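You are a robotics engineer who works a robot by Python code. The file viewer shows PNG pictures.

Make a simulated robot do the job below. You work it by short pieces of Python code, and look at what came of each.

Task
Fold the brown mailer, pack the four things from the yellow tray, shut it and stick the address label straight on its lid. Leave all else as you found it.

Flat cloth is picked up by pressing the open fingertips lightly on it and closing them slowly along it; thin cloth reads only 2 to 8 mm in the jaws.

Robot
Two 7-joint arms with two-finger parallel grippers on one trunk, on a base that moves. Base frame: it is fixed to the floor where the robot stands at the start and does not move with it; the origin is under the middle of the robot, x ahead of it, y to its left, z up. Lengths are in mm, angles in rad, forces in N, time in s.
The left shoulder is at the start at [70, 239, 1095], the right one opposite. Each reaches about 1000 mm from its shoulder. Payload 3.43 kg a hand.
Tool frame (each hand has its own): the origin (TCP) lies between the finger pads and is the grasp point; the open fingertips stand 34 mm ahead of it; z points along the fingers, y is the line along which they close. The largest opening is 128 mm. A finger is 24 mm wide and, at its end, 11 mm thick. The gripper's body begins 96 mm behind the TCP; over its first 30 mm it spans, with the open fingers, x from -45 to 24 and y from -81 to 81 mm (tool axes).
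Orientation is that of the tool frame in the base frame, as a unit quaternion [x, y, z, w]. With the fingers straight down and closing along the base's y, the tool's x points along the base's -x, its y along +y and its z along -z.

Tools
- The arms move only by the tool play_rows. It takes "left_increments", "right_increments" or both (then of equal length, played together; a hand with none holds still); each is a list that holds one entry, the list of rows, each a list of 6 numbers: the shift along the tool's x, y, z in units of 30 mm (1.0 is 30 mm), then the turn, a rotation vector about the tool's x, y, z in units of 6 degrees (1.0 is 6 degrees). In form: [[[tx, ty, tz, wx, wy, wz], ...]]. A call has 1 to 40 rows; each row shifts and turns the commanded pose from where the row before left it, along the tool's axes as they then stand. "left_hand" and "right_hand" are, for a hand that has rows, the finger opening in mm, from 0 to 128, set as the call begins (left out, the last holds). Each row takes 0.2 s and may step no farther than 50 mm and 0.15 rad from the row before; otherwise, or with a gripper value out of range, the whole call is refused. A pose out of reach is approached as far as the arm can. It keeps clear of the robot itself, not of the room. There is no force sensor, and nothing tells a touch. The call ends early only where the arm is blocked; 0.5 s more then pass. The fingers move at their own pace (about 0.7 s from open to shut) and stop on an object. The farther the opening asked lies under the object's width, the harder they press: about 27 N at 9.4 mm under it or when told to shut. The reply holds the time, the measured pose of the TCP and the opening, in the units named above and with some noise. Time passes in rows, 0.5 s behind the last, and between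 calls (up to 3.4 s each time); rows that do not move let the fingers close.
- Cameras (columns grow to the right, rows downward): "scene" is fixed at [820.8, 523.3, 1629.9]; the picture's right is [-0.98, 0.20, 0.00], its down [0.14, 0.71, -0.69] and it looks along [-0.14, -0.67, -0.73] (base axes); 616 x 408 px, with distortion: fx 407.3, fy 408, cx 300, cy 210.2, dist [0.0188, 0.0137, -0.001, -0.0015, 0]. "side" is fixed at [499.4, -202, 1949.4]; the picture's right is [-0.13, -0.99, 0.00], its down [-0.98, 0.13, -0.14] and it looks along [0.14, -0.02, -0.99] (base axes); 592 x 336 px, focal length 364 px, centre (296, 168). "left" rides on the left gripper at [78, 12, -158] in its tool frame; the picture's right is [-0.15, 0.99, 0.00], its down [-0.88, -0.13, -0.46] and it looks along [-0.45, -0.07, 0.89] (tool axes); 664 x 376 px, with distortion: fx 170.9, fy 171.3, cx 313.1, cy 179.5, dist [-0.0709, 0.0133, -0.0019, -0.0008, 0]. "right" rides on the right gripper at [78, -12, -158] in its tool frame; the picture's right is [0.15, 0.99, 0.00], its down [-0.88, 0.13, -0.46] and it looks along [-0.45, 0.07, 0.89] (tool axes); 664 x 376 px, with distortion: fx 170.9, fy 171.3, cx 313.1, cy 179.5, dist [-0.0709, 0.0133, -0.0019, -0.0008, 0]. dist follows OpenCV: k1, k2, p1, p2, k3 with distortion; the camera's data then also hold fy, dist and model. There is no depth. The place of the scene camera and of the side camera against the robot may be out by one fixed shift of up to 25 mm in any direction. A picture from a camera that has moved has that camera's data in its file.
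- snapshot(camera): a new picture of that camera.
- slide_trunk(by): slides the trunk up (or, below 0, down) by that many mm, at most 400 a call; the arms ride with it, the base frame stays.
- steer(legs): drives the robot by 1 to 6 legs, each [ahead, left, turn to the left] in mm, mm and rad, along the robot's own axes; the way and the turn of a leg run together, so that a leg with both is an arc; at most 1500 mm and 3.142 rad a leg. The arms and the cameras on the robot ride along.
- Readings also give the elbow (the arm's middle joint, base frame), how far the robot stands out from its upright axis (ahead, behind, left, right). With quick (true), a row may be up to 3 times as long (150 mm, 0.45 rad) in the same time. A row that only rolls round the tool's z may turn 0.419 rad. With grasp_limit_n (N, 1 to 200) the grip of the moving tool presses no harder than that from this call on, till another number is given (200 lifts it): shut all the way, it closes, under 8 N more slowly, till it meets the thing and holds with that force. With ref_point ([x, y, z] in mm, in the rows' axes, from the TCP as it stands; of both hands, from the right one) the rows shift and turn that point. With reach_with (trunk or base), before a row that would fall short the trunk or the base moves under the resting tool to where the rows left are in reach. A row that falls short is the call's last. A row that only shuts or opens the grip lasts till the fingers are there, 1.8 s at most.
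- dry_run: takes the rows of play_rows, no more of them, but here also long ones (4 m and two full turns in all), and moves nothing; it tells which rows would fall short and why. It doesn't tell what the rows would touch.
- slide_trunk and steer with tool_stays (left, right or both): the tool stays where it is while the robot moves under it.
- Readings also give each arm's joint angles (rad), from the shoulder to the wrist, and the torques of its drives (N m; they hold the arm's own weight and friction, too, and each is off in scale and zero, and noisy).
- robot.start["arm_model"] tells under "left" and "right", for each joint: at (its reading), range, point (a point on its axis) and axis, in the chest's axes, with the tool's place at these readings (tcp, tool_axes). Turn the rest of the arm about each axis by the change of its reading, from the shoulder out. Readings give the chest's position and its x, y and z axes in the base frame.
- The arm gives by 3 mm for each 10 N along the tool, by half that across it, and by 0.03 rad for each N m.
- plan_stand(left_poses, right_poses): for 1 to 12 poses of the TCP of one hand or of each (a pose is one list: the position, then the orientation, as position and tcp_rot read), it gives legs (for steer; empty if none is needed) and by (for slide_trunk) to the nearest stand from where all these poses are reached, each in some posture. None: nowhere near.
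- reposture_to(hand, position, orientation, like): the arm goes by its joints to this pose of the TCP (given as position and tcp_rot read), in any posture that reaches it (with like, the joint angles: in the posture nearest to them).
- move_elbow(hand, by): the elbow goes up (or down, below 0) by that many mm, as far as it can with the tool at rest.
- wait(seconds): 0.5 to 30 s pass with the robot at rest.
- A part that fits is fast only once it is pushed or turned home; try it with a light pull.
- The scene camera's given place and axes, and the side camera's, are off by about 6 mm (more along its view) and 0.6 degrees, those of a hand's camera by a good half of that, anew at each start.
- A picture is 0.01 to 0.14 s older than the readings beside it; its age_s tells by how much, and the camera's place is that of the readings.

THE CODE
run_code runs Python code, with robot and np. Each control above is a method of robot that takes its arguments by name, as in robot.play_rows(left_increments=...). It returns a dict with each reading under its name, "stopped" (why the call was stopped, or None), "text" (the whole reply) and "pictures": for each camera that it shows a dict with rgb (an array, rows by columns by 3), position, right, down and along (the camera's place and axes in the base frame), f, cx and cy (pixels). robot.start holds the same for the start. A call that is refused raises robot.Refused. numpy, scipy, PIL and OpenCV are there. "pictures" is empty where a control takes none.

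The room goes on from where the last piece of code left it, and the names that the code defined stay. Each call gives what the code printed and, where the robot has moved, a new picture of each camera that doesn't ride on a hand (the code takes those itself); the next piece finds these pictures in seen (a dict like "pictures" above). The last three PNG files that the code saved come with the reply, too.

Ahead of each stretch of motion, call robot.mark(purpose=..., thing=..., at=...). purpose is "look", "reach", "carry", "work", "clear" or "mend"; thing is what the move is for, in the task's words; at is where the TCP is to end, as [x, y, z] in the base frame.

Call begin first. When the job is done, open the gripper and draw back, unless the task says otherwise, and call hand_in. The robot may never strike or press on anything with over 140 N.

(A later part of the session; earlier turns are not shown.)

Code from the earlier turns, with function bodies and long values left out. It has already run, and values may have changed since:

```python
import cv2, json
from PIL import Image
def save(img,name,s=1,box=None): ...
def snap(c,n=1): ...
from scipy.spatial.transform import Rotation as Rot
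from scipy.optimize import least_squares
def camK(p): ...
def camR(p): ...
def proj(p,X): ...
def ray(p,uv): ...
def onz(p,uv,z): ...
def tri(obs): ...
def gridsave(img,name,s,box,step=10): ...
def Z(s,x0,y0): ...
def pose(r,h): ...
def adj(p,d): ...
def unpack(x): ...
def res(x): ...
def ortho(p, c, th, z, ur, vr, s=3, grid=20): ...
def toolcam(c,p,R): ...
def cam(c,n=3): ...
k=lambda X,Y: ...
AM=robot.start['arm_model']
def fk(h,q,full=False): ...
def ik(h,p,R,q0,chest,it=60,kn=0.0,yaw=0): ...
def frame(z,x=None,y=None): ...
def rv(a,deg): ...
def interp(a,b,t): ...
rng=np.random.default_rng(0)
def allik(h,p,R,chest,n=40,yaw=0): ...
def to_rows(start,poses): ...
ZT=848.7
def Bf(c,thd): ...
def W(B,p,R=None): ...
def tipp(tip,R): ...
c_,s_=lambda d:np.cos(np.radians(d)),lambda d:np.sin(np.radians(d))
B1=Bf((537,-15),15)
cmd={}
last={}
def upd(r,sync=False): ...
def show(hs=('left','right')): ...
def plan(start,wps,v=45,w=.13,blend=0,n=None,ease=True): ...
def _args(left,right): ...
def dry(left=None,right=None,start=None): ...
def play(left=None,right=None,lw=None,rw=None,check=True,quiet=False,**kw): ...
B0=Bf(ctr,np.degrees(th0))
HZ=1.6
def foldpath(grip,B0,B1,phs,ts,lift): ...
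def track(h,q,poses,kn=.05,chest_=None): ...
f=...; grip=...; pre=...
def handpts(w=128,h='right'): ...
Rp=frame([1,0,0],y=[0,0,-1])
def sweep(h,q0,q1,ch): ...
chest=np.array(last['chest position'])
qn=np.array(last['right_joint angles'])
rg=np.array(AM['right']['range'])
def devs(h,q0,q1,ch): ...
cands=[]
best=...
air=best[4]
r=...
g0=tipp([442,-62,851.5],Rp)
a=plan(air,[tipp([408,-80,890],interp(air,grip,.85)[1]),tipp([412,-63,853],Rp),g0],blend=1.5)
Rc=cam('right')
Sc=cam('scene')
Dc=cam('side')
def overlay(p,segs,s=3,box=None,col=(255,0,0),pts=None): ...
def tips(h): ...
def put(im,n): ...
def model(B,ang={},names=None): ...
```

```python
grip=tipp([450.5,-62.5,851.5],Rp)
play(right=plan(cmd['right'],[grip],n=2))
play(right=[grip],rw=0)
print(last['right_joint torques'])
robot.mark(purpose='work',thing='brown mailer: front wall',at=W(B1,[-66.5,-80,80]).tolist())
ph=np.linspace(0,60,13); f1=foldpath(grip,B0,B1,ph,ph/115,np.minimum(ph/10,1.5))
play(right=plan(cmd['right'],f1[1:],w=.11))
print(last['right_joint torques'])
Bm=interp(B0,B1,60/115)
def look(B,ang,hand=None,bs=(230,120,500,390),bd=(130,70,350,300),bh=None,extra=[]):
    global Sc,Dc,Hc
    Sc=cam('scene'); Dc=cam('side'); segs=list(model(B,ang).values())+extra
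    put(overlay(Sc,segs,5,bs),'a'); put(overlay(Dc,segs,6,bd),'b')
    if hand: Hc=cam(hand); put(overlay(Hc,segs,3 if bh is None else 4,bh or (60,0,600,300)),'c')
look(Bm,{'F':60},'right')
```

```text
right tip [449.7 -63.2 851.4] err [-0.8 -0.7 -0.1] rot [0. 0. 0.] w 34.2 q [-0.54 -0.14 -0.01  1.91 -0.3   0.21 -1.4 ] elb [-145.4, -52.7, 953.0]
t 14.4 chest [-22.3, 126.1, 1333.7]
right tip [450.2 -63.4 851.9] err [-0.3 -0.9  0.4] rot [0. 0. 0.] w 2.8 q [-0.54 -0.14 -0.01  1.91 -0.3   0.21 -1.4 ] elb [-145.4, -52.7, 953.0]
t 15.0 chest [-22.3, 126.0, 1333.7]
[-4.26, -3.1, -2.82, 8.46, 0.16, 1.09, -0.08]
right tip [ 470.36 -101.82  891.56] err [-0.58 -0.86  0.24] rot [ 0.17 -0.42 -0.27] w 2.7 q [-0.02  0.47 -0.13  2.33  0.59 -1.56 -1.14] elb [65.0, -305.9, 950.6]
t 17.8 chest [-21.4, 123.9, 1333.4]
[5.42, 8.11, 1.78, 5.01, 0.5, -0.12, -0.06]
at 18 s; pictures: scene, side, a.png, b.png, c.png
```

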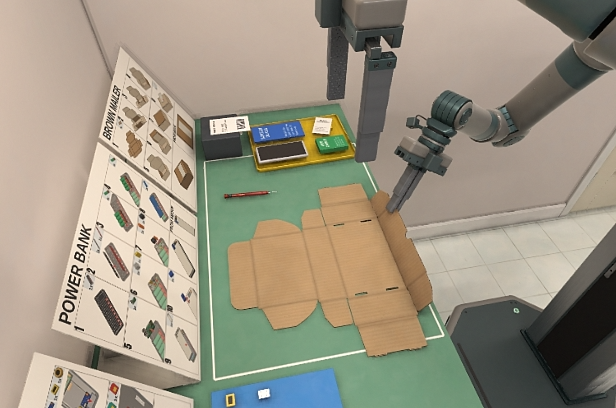

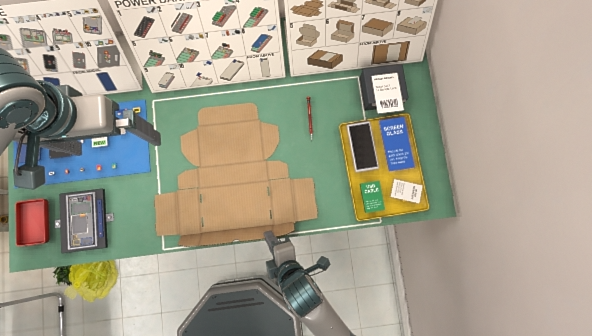

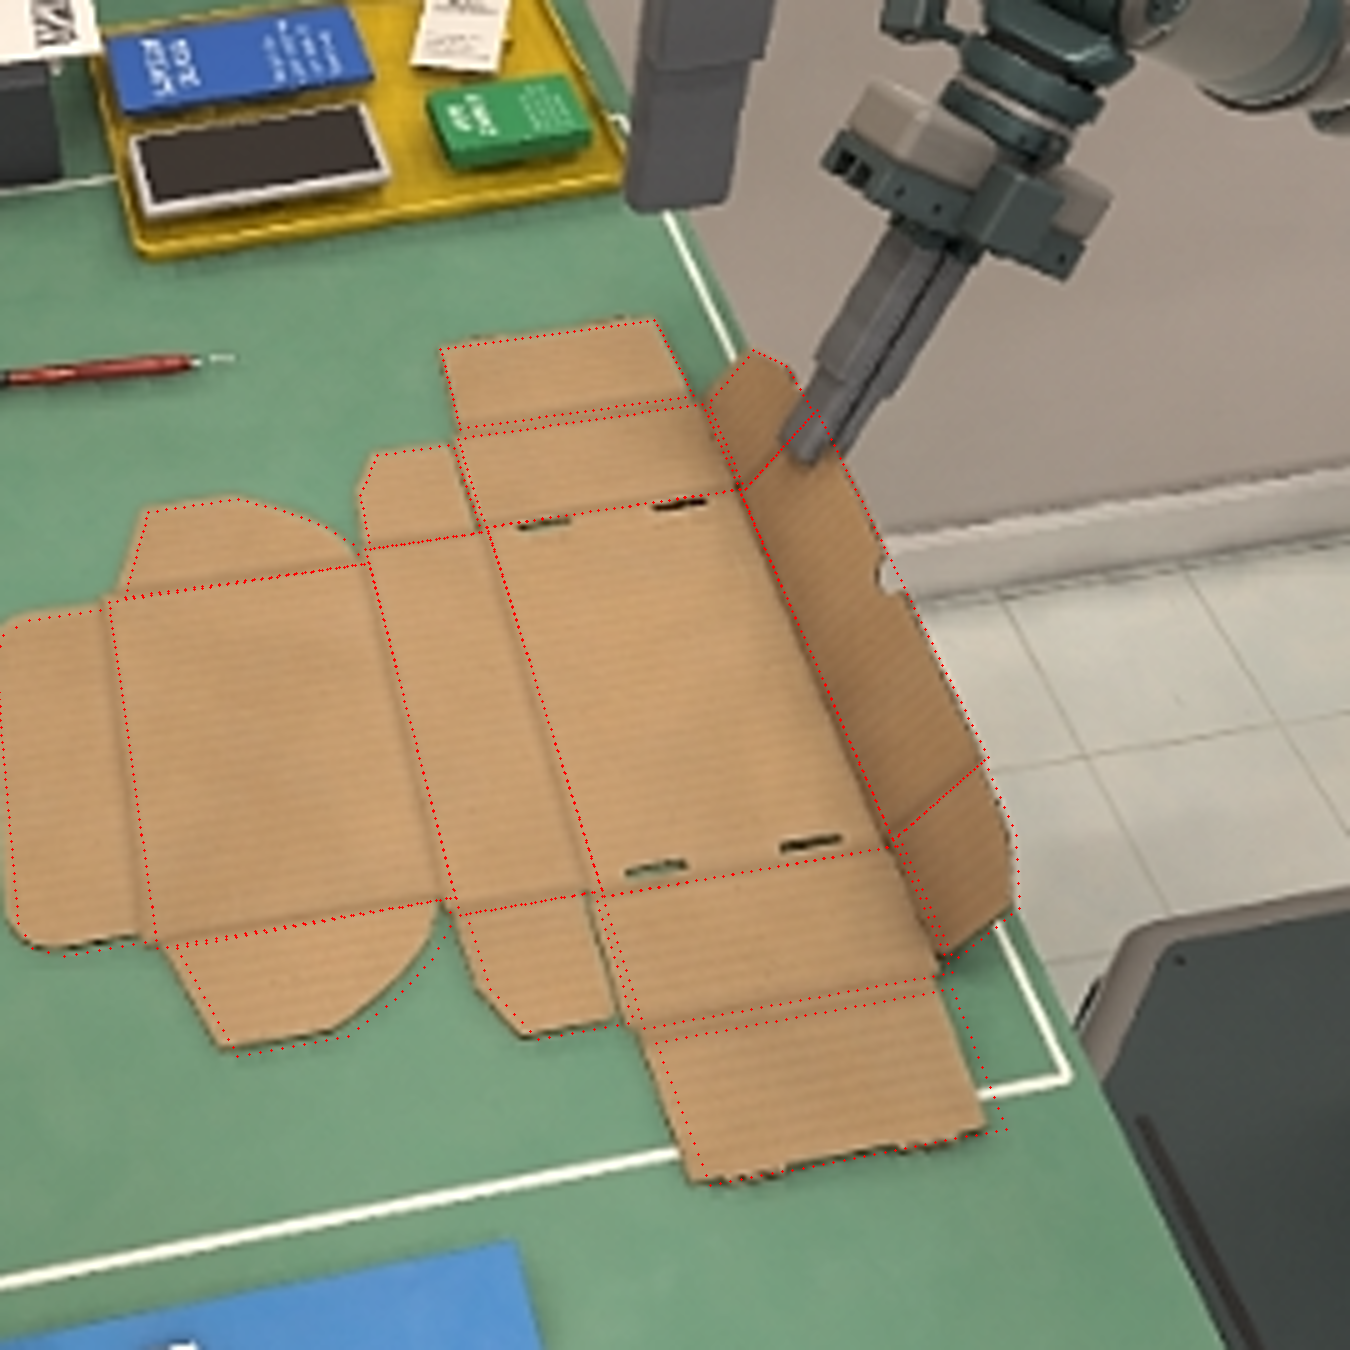

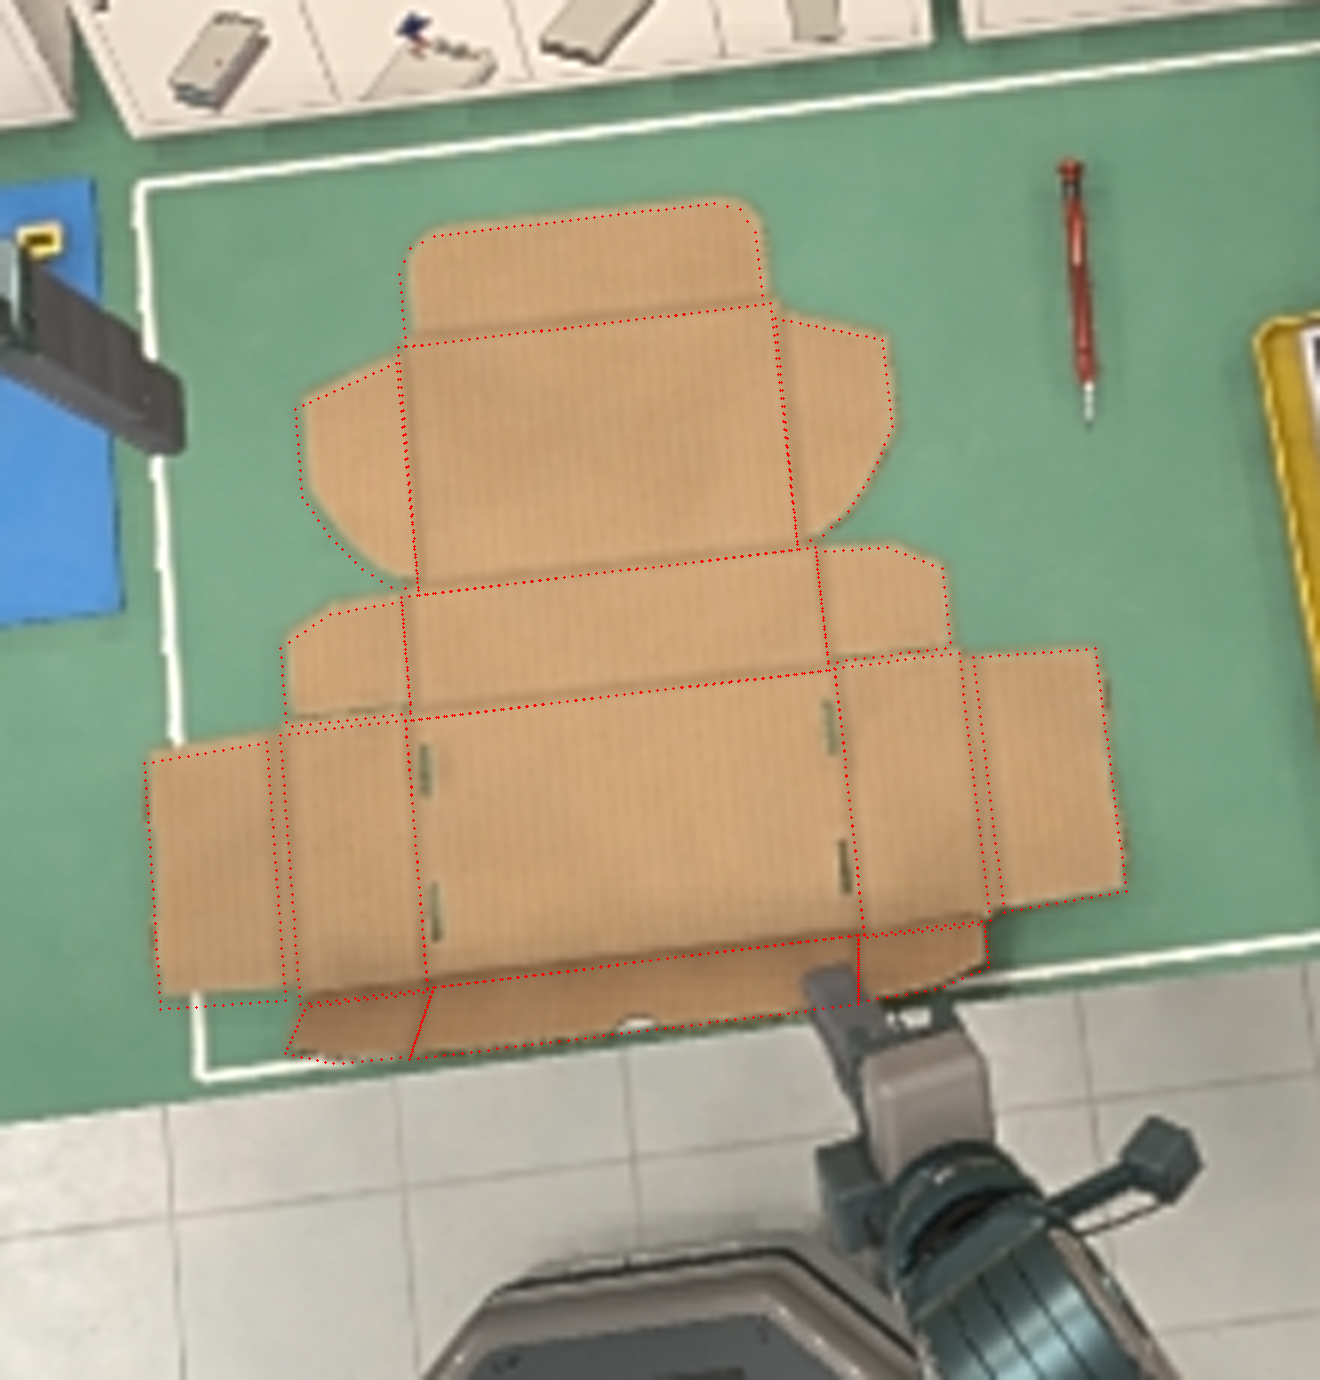

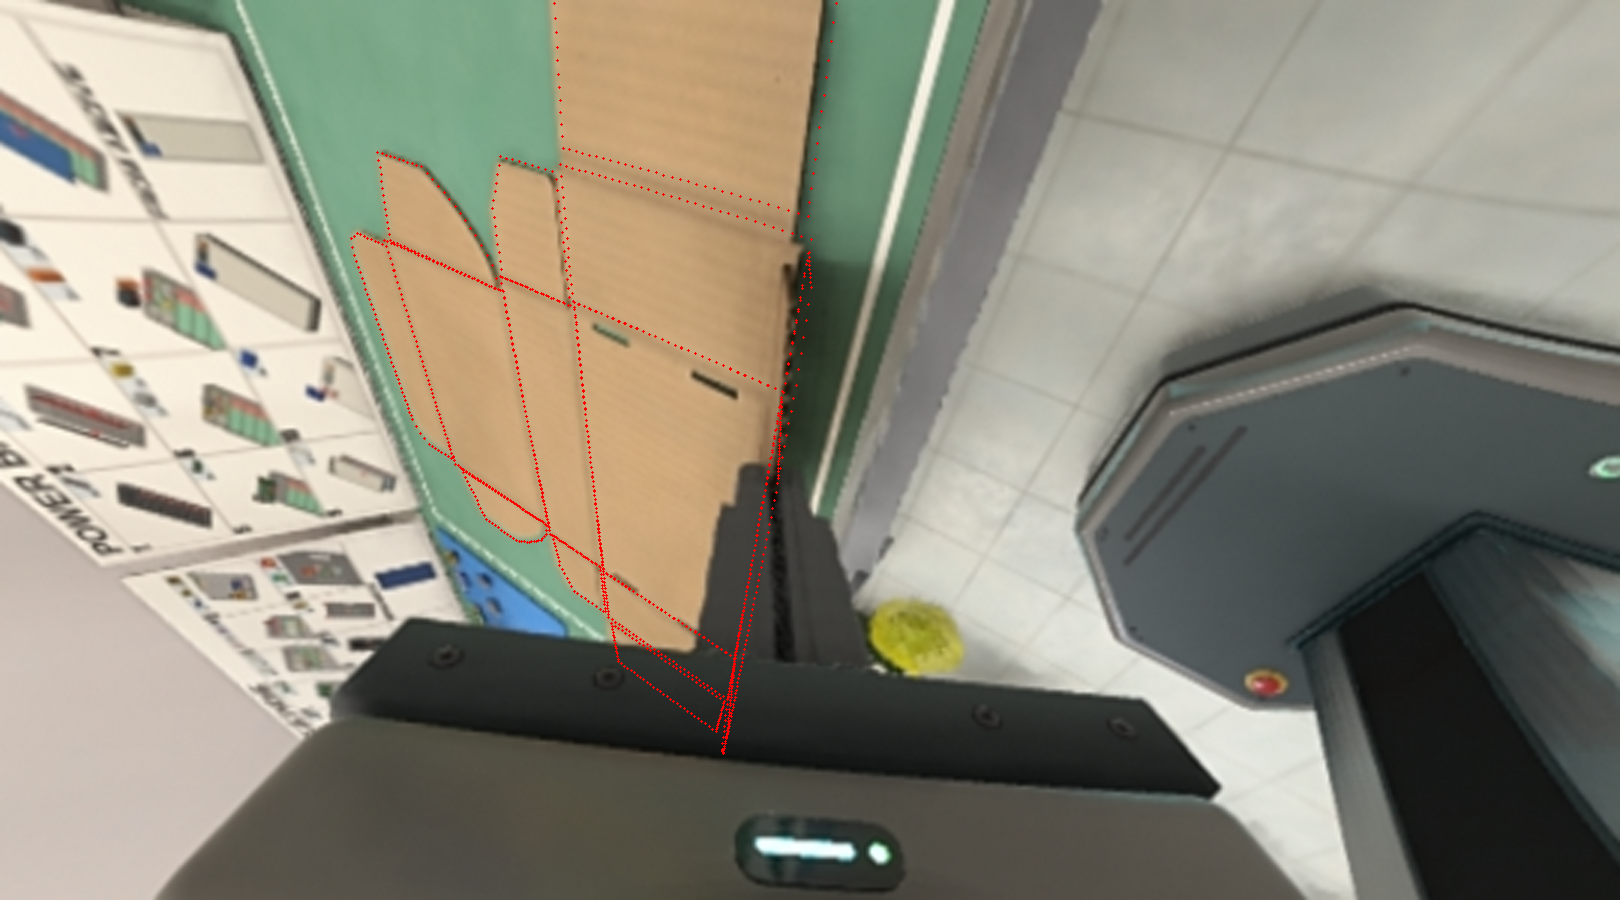

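```python
ph=np.linspace(60,118,13); f2=foldpath(grip,B0,B1,ph,np.minimum(ph/115,1),np.full(13,1.5))
play(right=plan(cmd['right'],f2[1:],w=.11))
print(last['right_joint torques']); Rov=cam('right')
ph=np.linspace(118,95,6); f3=foldpath(grip,B0,B1,ph,np.ones(6),np.linspace(1.5,0,6))
play(right=plan(cmd['right'],f3[1:],w=.11))
print(last['right_joint torques']); Rba=cam('right')
play(right=[cmd['right']],rw=56)
look(B1,{'F':90},'right')
```

```text
right tip [ 516.3  -113.32  891.83] err [-0.7  -1.01  1.  ] rot [0.09 0.19 0.03] w 2.8 q [ 0.9   0.56 -0.94  1.34  1.45 -1.98 -1.07] elb [351.3, -316.9, 1116.7]
t 20.5 chest [-20.5, 124.7, 1334.6]
[21.36, 6.52, 4.35, 3.39, -0.13, -0.21, -0.14]
right tip [ 500.78 -119.32  897.36] err [ 0.12 -2.49  2.58] rot [-0.19  0.14 -0.26] w 2.8 q [ 0.83  0.82 -0.98  1.8   1.4  -1.59 -0.99] elb [287.0, -412.8, 1134.9]
t 22.2 chest [-21.3, 123.5, 1335.6]
[15.79, 8.76, 5.95, 1.99, -0.24, -0.07, -0.05]
right tip [ 500.22 -115.69  895.19] err [-0.28  1.11  0.38] rot [-0.12  0.38 -0.14] w 55.8 q [ 0.83  0.82 -0.98  1.8   1.39 -1.59 -0.99] elb [286.8, -409.9, 1137.0]
t 23.7 chest [-20.0, 123.3, 1334.2]
at 24 s; pictures: scene, side, a.png, b.png, c.png
```

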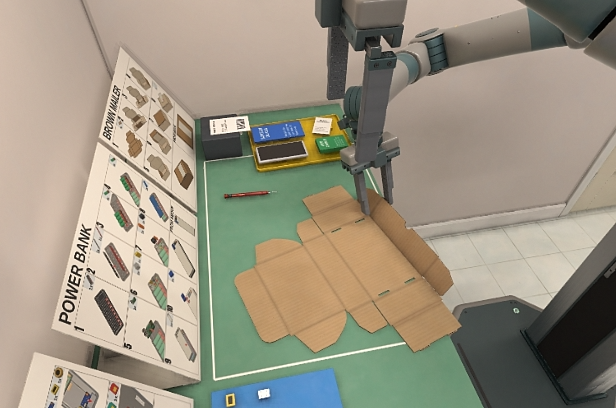

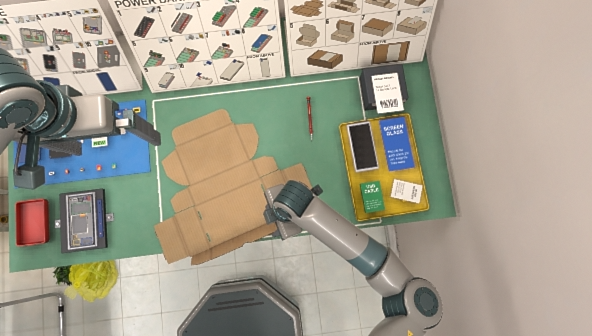

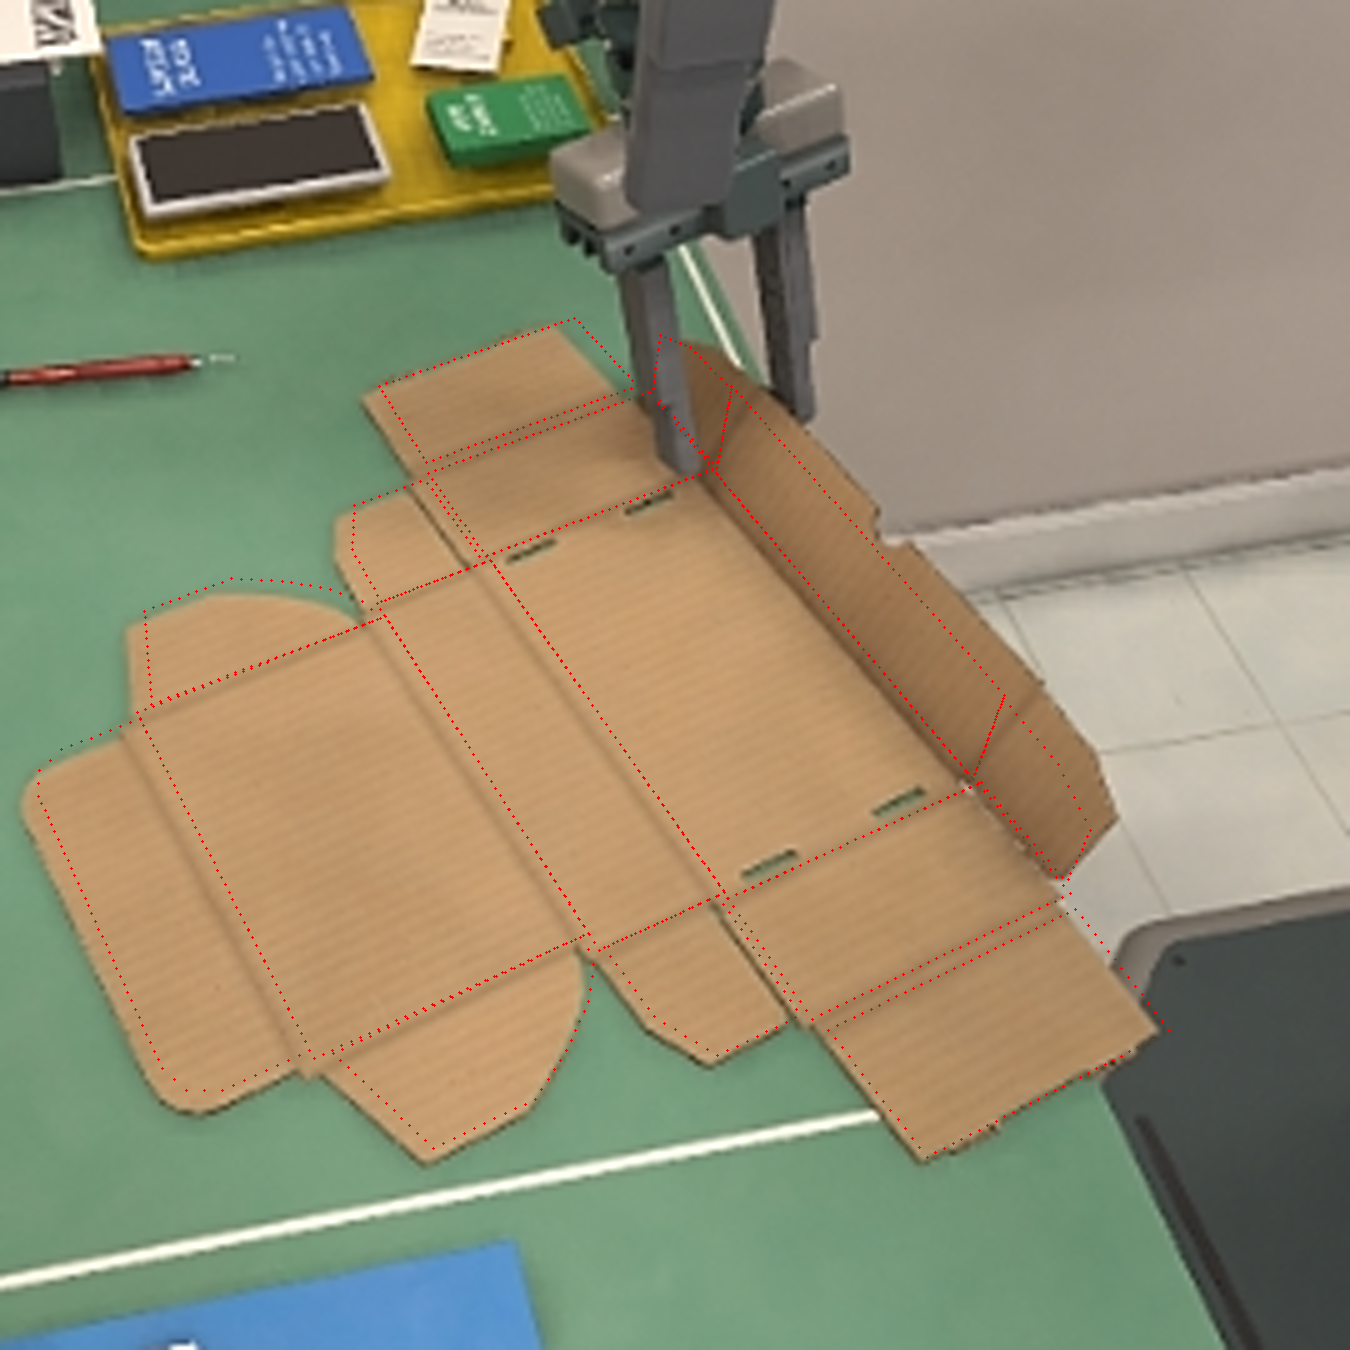

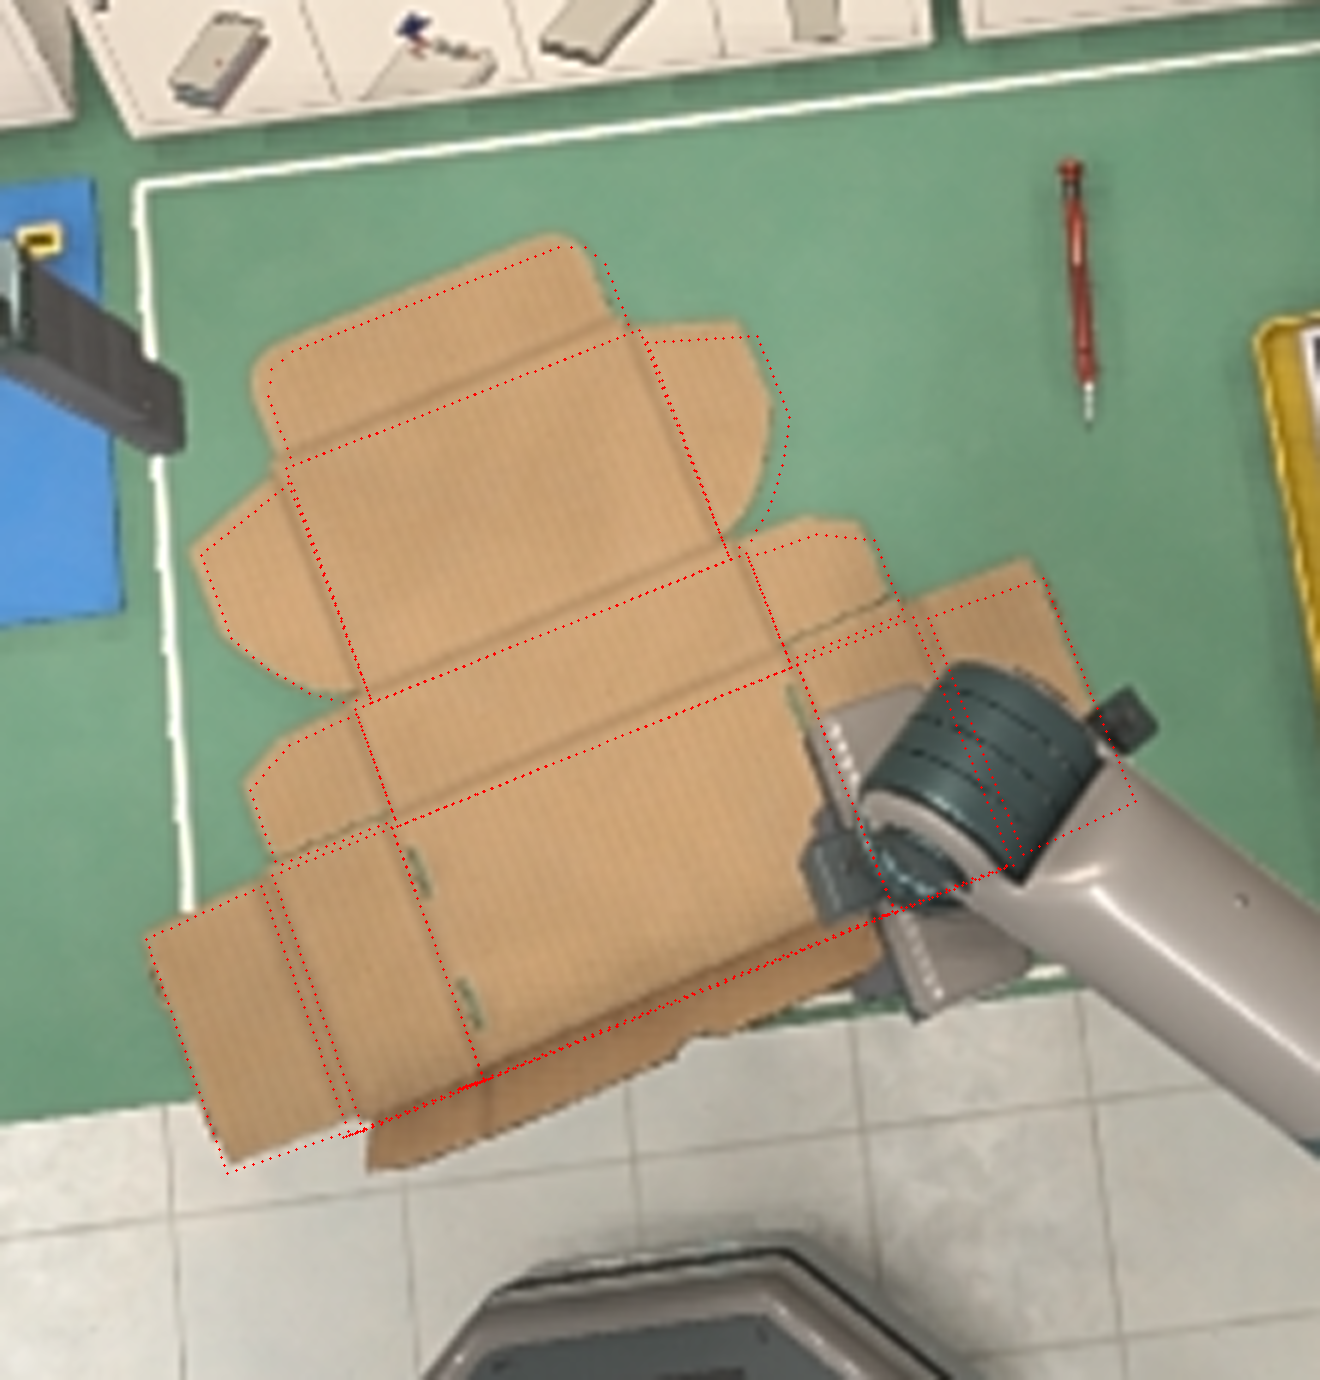

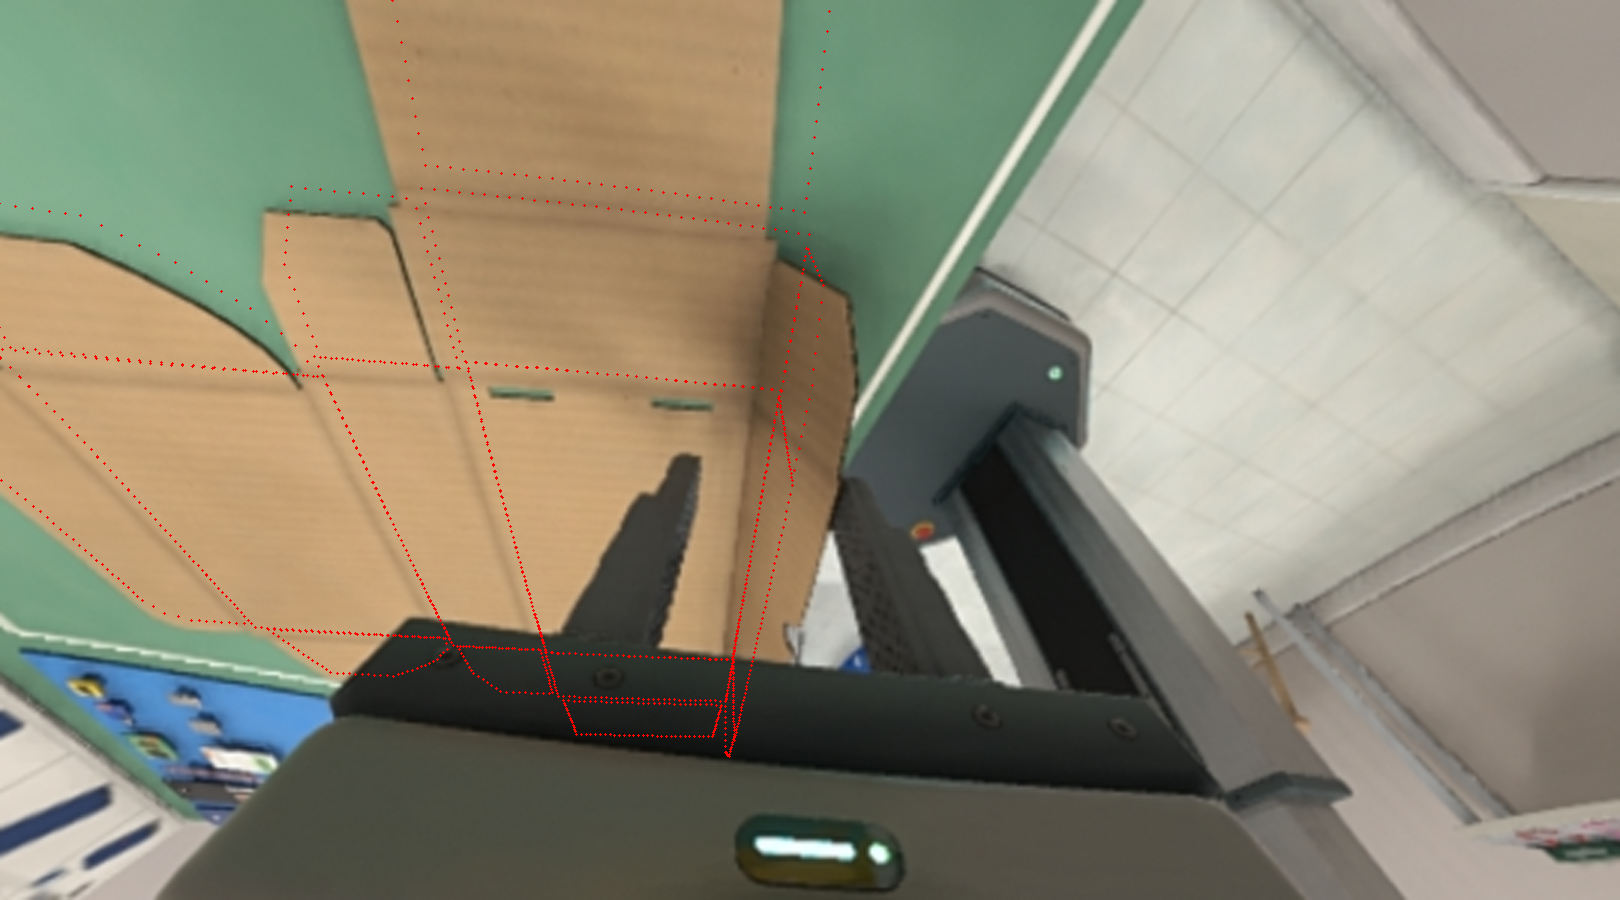

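```python
def frames(B,ang={}):
    g=lambda k:ang.get(k,0); F={}
    def T(M,ax,pt,deg):
        Q=np.eye(4); Q[:3,:3]=rv(ax,deg); pt=np.array([*pt,HZ]); Q[:3,3]=pt-Q[:3,:3]@pt; return M@Q
    M0=np.eye(4); M0[:3,:3]=B[1]; M0[:3,3]=B[0]; F['base']=M0
    for n,su in(('F',-1),('B',1)):
        F[n]=T(M0,[0,-su,0],(su*66.5,0),g(n))
        for m,sv in(('L',1),('R',-1)): F['e'+n+m]=T(F[n],[sv,0,0],(0,sv*105.5),g('e'+n+m))
    F['lid']=T(F['B'],[0,-1,0],(129.5,0),g('lid')); F['tuck']=T(F['lid'],[0,-1,0],(259,0),g('tuck'))
    for m,sv in(('L',1),('R',-1)):
        F['d'+m]=T(F['lid'],[sv,0,0],(0,sv*96.5),g('d'+m)); F['o'+m]=T(M0,[sv,0,0],(0,sv*108.5),g('o'+m))
        F['i'+m]=T(T(F['o'+m],[sv,0,0],(0,sv*171.5),g('i'+m)/2),[sv,0,0],(0,sv*178.5),g('i'+m)/2)
    return F
def ppt(F,n,u,v,z=2): return (F[n]@[u,v,z,1])[:3]
def Bof(s): return np.array([s['x'],s['y'],ZT+s.get('dz',0)]),rv([0,0,1],s['th'])@rv([0,1,0],s.get('pitch',0))@rv([1,0,0],s.get('roll',0))
def fit(s,free,picks):
    def r(x):
        t=dict(s); t.update(zip(free,x)); F=frames(Bof(t),t)
        return np.concatenate([proj(p,ppt(F,*m))[0]-uv for p,m,uv in picks])
    o=least_squares(r,[s.get(k,0) for k in free],loss='soft_l1'); t=dict(s); t.update({k:round(float(v),1) for k,v in zip(free,o.x)})
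    print(t,'\nres',np.round(o.fun.reshape(-1,2),1).tolist()); return t
zs=Z(5,230,120); zd=Z(6,130,70); zh=Z(3,60,0)
pk=[(Sc,('dL',233,151.5),zs(428,1164)),(Sc,('iL',61,240),zs(921,1163)),(Sc,('iL',-61,240),zs(1160,1030)),(Sc,('iR',61,-240),zs(361,398)),
(Sc,('base',35.5,102),zs(768,864)),(Sc,('base',-35.5,102),zs(898,802)),(Sc,('base',35.5,-102),zs(532,550)),(Sc,('base',-35.5,-102),zs(649,503)),
(Sc,('F',-129.5,105.5),zs(1043,681)),(Sc,('eFL',-111,168),zs(1117,818)),(Dc,('base',35.5,102),zd(418,873)),(Dc,('base',-35.5,102),zd(470,1004)),(Dc,('eFL',-111,168),zd(369,1171)),
(Dc,('dL',233,151.5),zd(191,550)),(Dc,('dR',233,-151.5),zd(738,321)),(Hc,('base',35.5,-102),zh(521,394)),(Hc,('base',-35.5,-102),zh(682,405)),(Hc,('eFR',-111,-168),zh(851,298))]
s=fit(dict(x=540,y=-10,th=15,F=65),['x','y','th','F'],pk)
put(overlay(Hc,list(model(Bof(s),s).values())+tips('right'),6,(220,60,420,240)),'a')
put(overlay(Rov,list(model(B1,{'F':118}).values()),3,(60,0,600,300)),'b'); put(overlay(Rba,list(model(B1,{'F':95}).values()),3,(60,0,600,300)),'c')
F=frames(Bof(s),s); p,R=pose(last,'right'); print('wall top in tool frame',R.T@(ppt(F,'F',-129.5,-90,0)-p))
```

```text
{'x': 544.8, 'y': -11.8, 'th': 16.1, 'F': 60.8} 
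res [[-0.0, 0.4], [0.5, 0.5], [0.6, 0.8], [-0.3, -0.4], [0.5, 0.7], [0.7, 0.5], [-0.0, 0.6], [0.6, 0.2], [0.2, 0.8], [0.0, 0.8], [-0.0, -0.3], [-0.1, 0.1], [-1.6, -0.4], [-0.7, -0.1], [0.2, -0.1], [-0.3, -3.1], [1.2, -2.9], [0.2, -5.3]]
wall top in tool frame [ 1.05 27.69 26.64]
at 24 s; pictures: a.png, b.png, c.png
```

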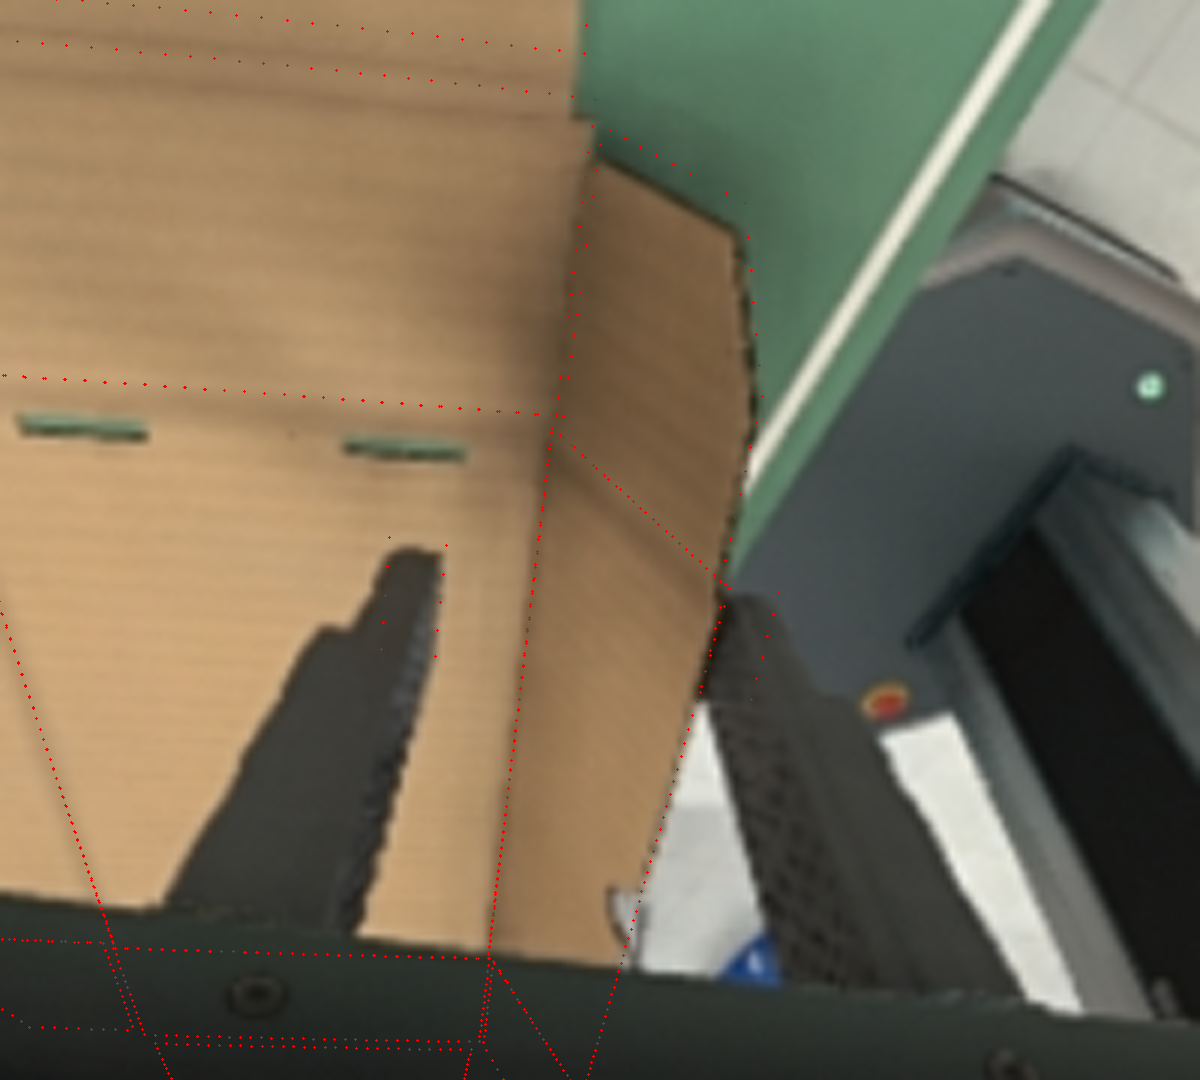

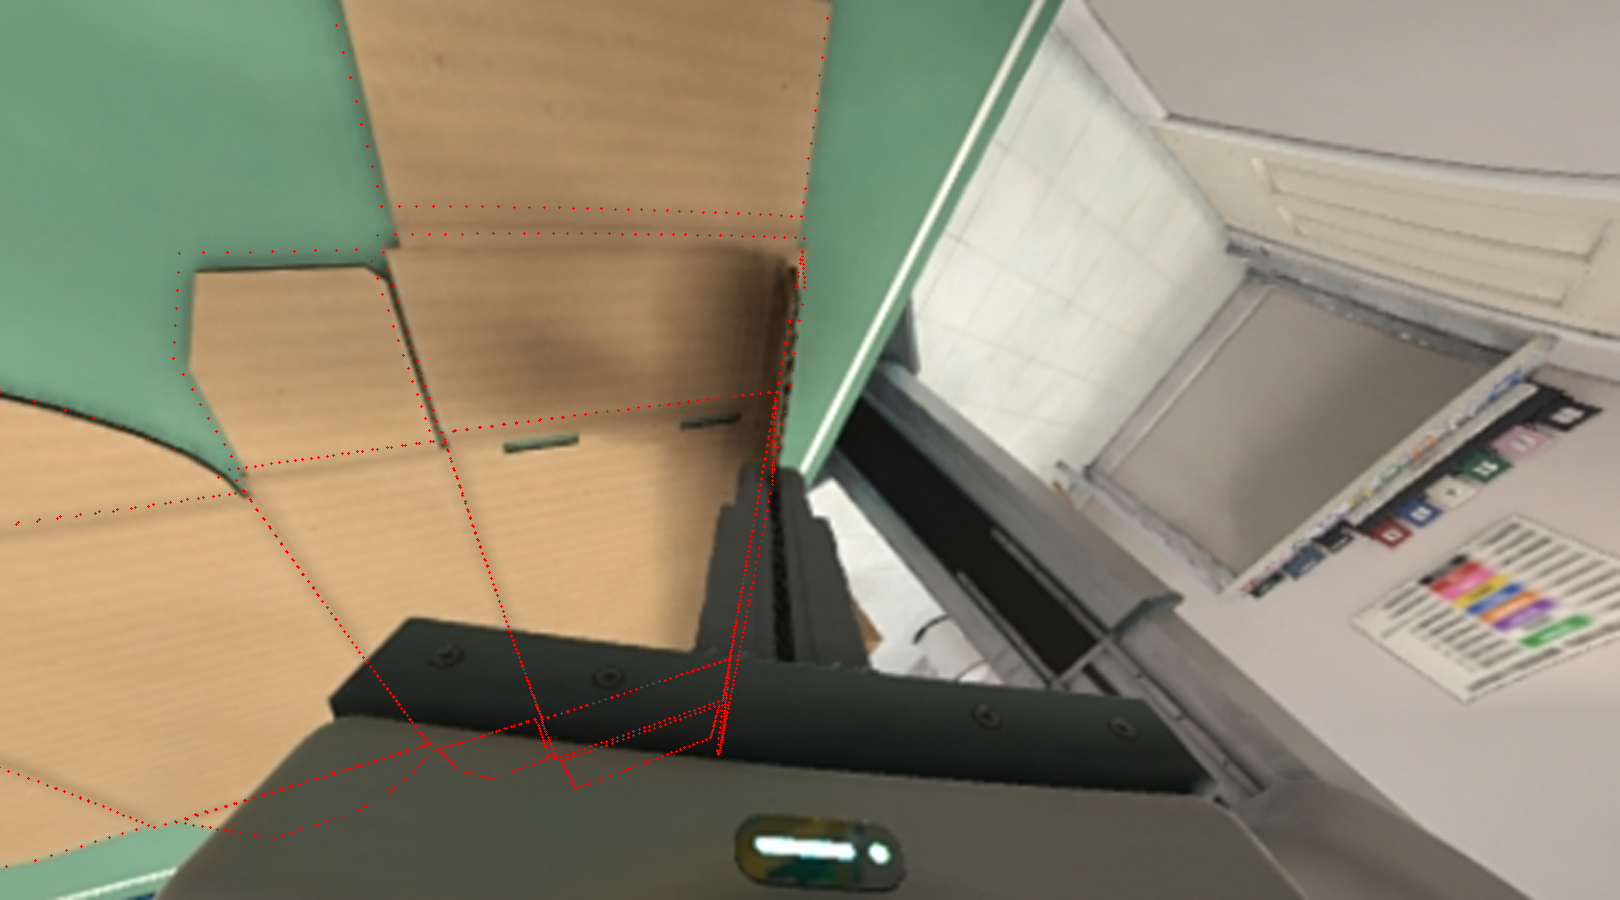

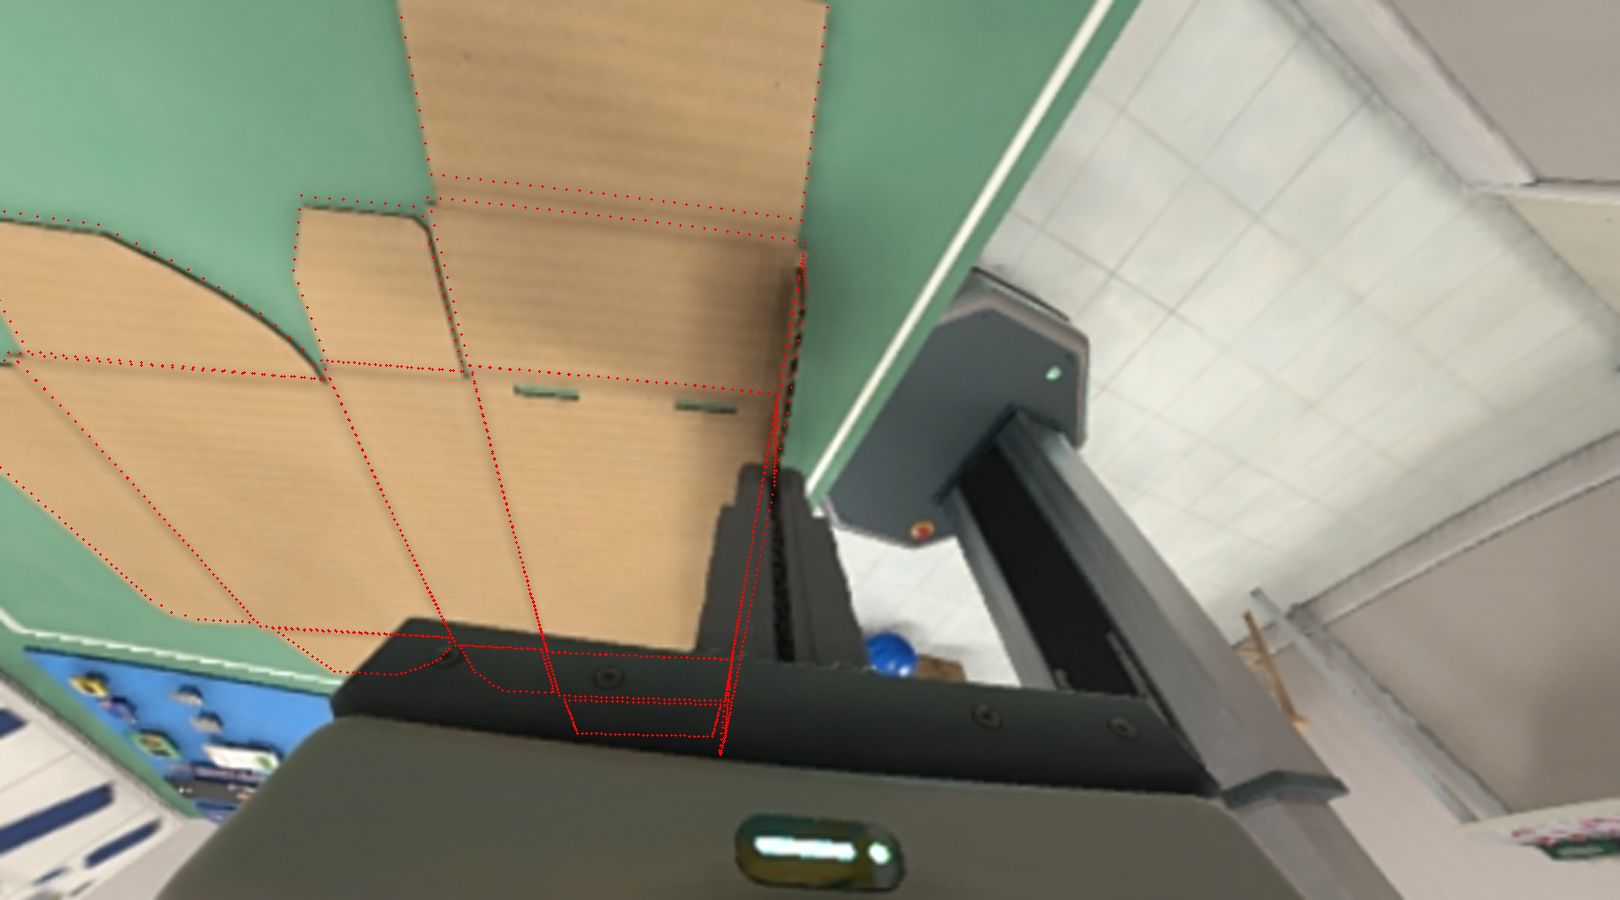

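```python
s['x']+=0.3; s['y']+=1.0
B=Bof(s)
def wallpose(B,phi,r,v,beta,su=-1):
    """right hand on the front wall: tip at radius r, place v, leaning beta to the right, wall at phi"""
    Q=rv([0,1,0],phi); R=Q@frame([c_(beta),s_(beta),0],y=[0,0,-1]); return W(B,*tipp(np.array([-66.5,0,HZ])+Q@[-r,v,0],R))
robot.mark(purpose='reach',thing='brown mailer: front wall',at=wallpose(B,45,45,-90,17)[0].tolist())
pth=plan(cmd['right'],[wallpose(B,70,46,-92,17),wallpose(B,45,45,-90,17)],blend=2)
play(right=pth)
look(B,s,'right',bh=(200,40,460,240))
```

```text
right tip [ 476.41 -124.7   882.27] err [ 0.84 -0.14  0.19] rot [-0.    0.1  -0.09] w 55.8 q [ 0.17  1.15 -0.79  2.22  0.57 -0.62 -0.88] elb [99.2, -492.0, 1144.2]
t 26.0 chest [-21.9, 123.3, 1334.6]
at 26 s; pictures: scene, side, a.png, b.png, c.png
```

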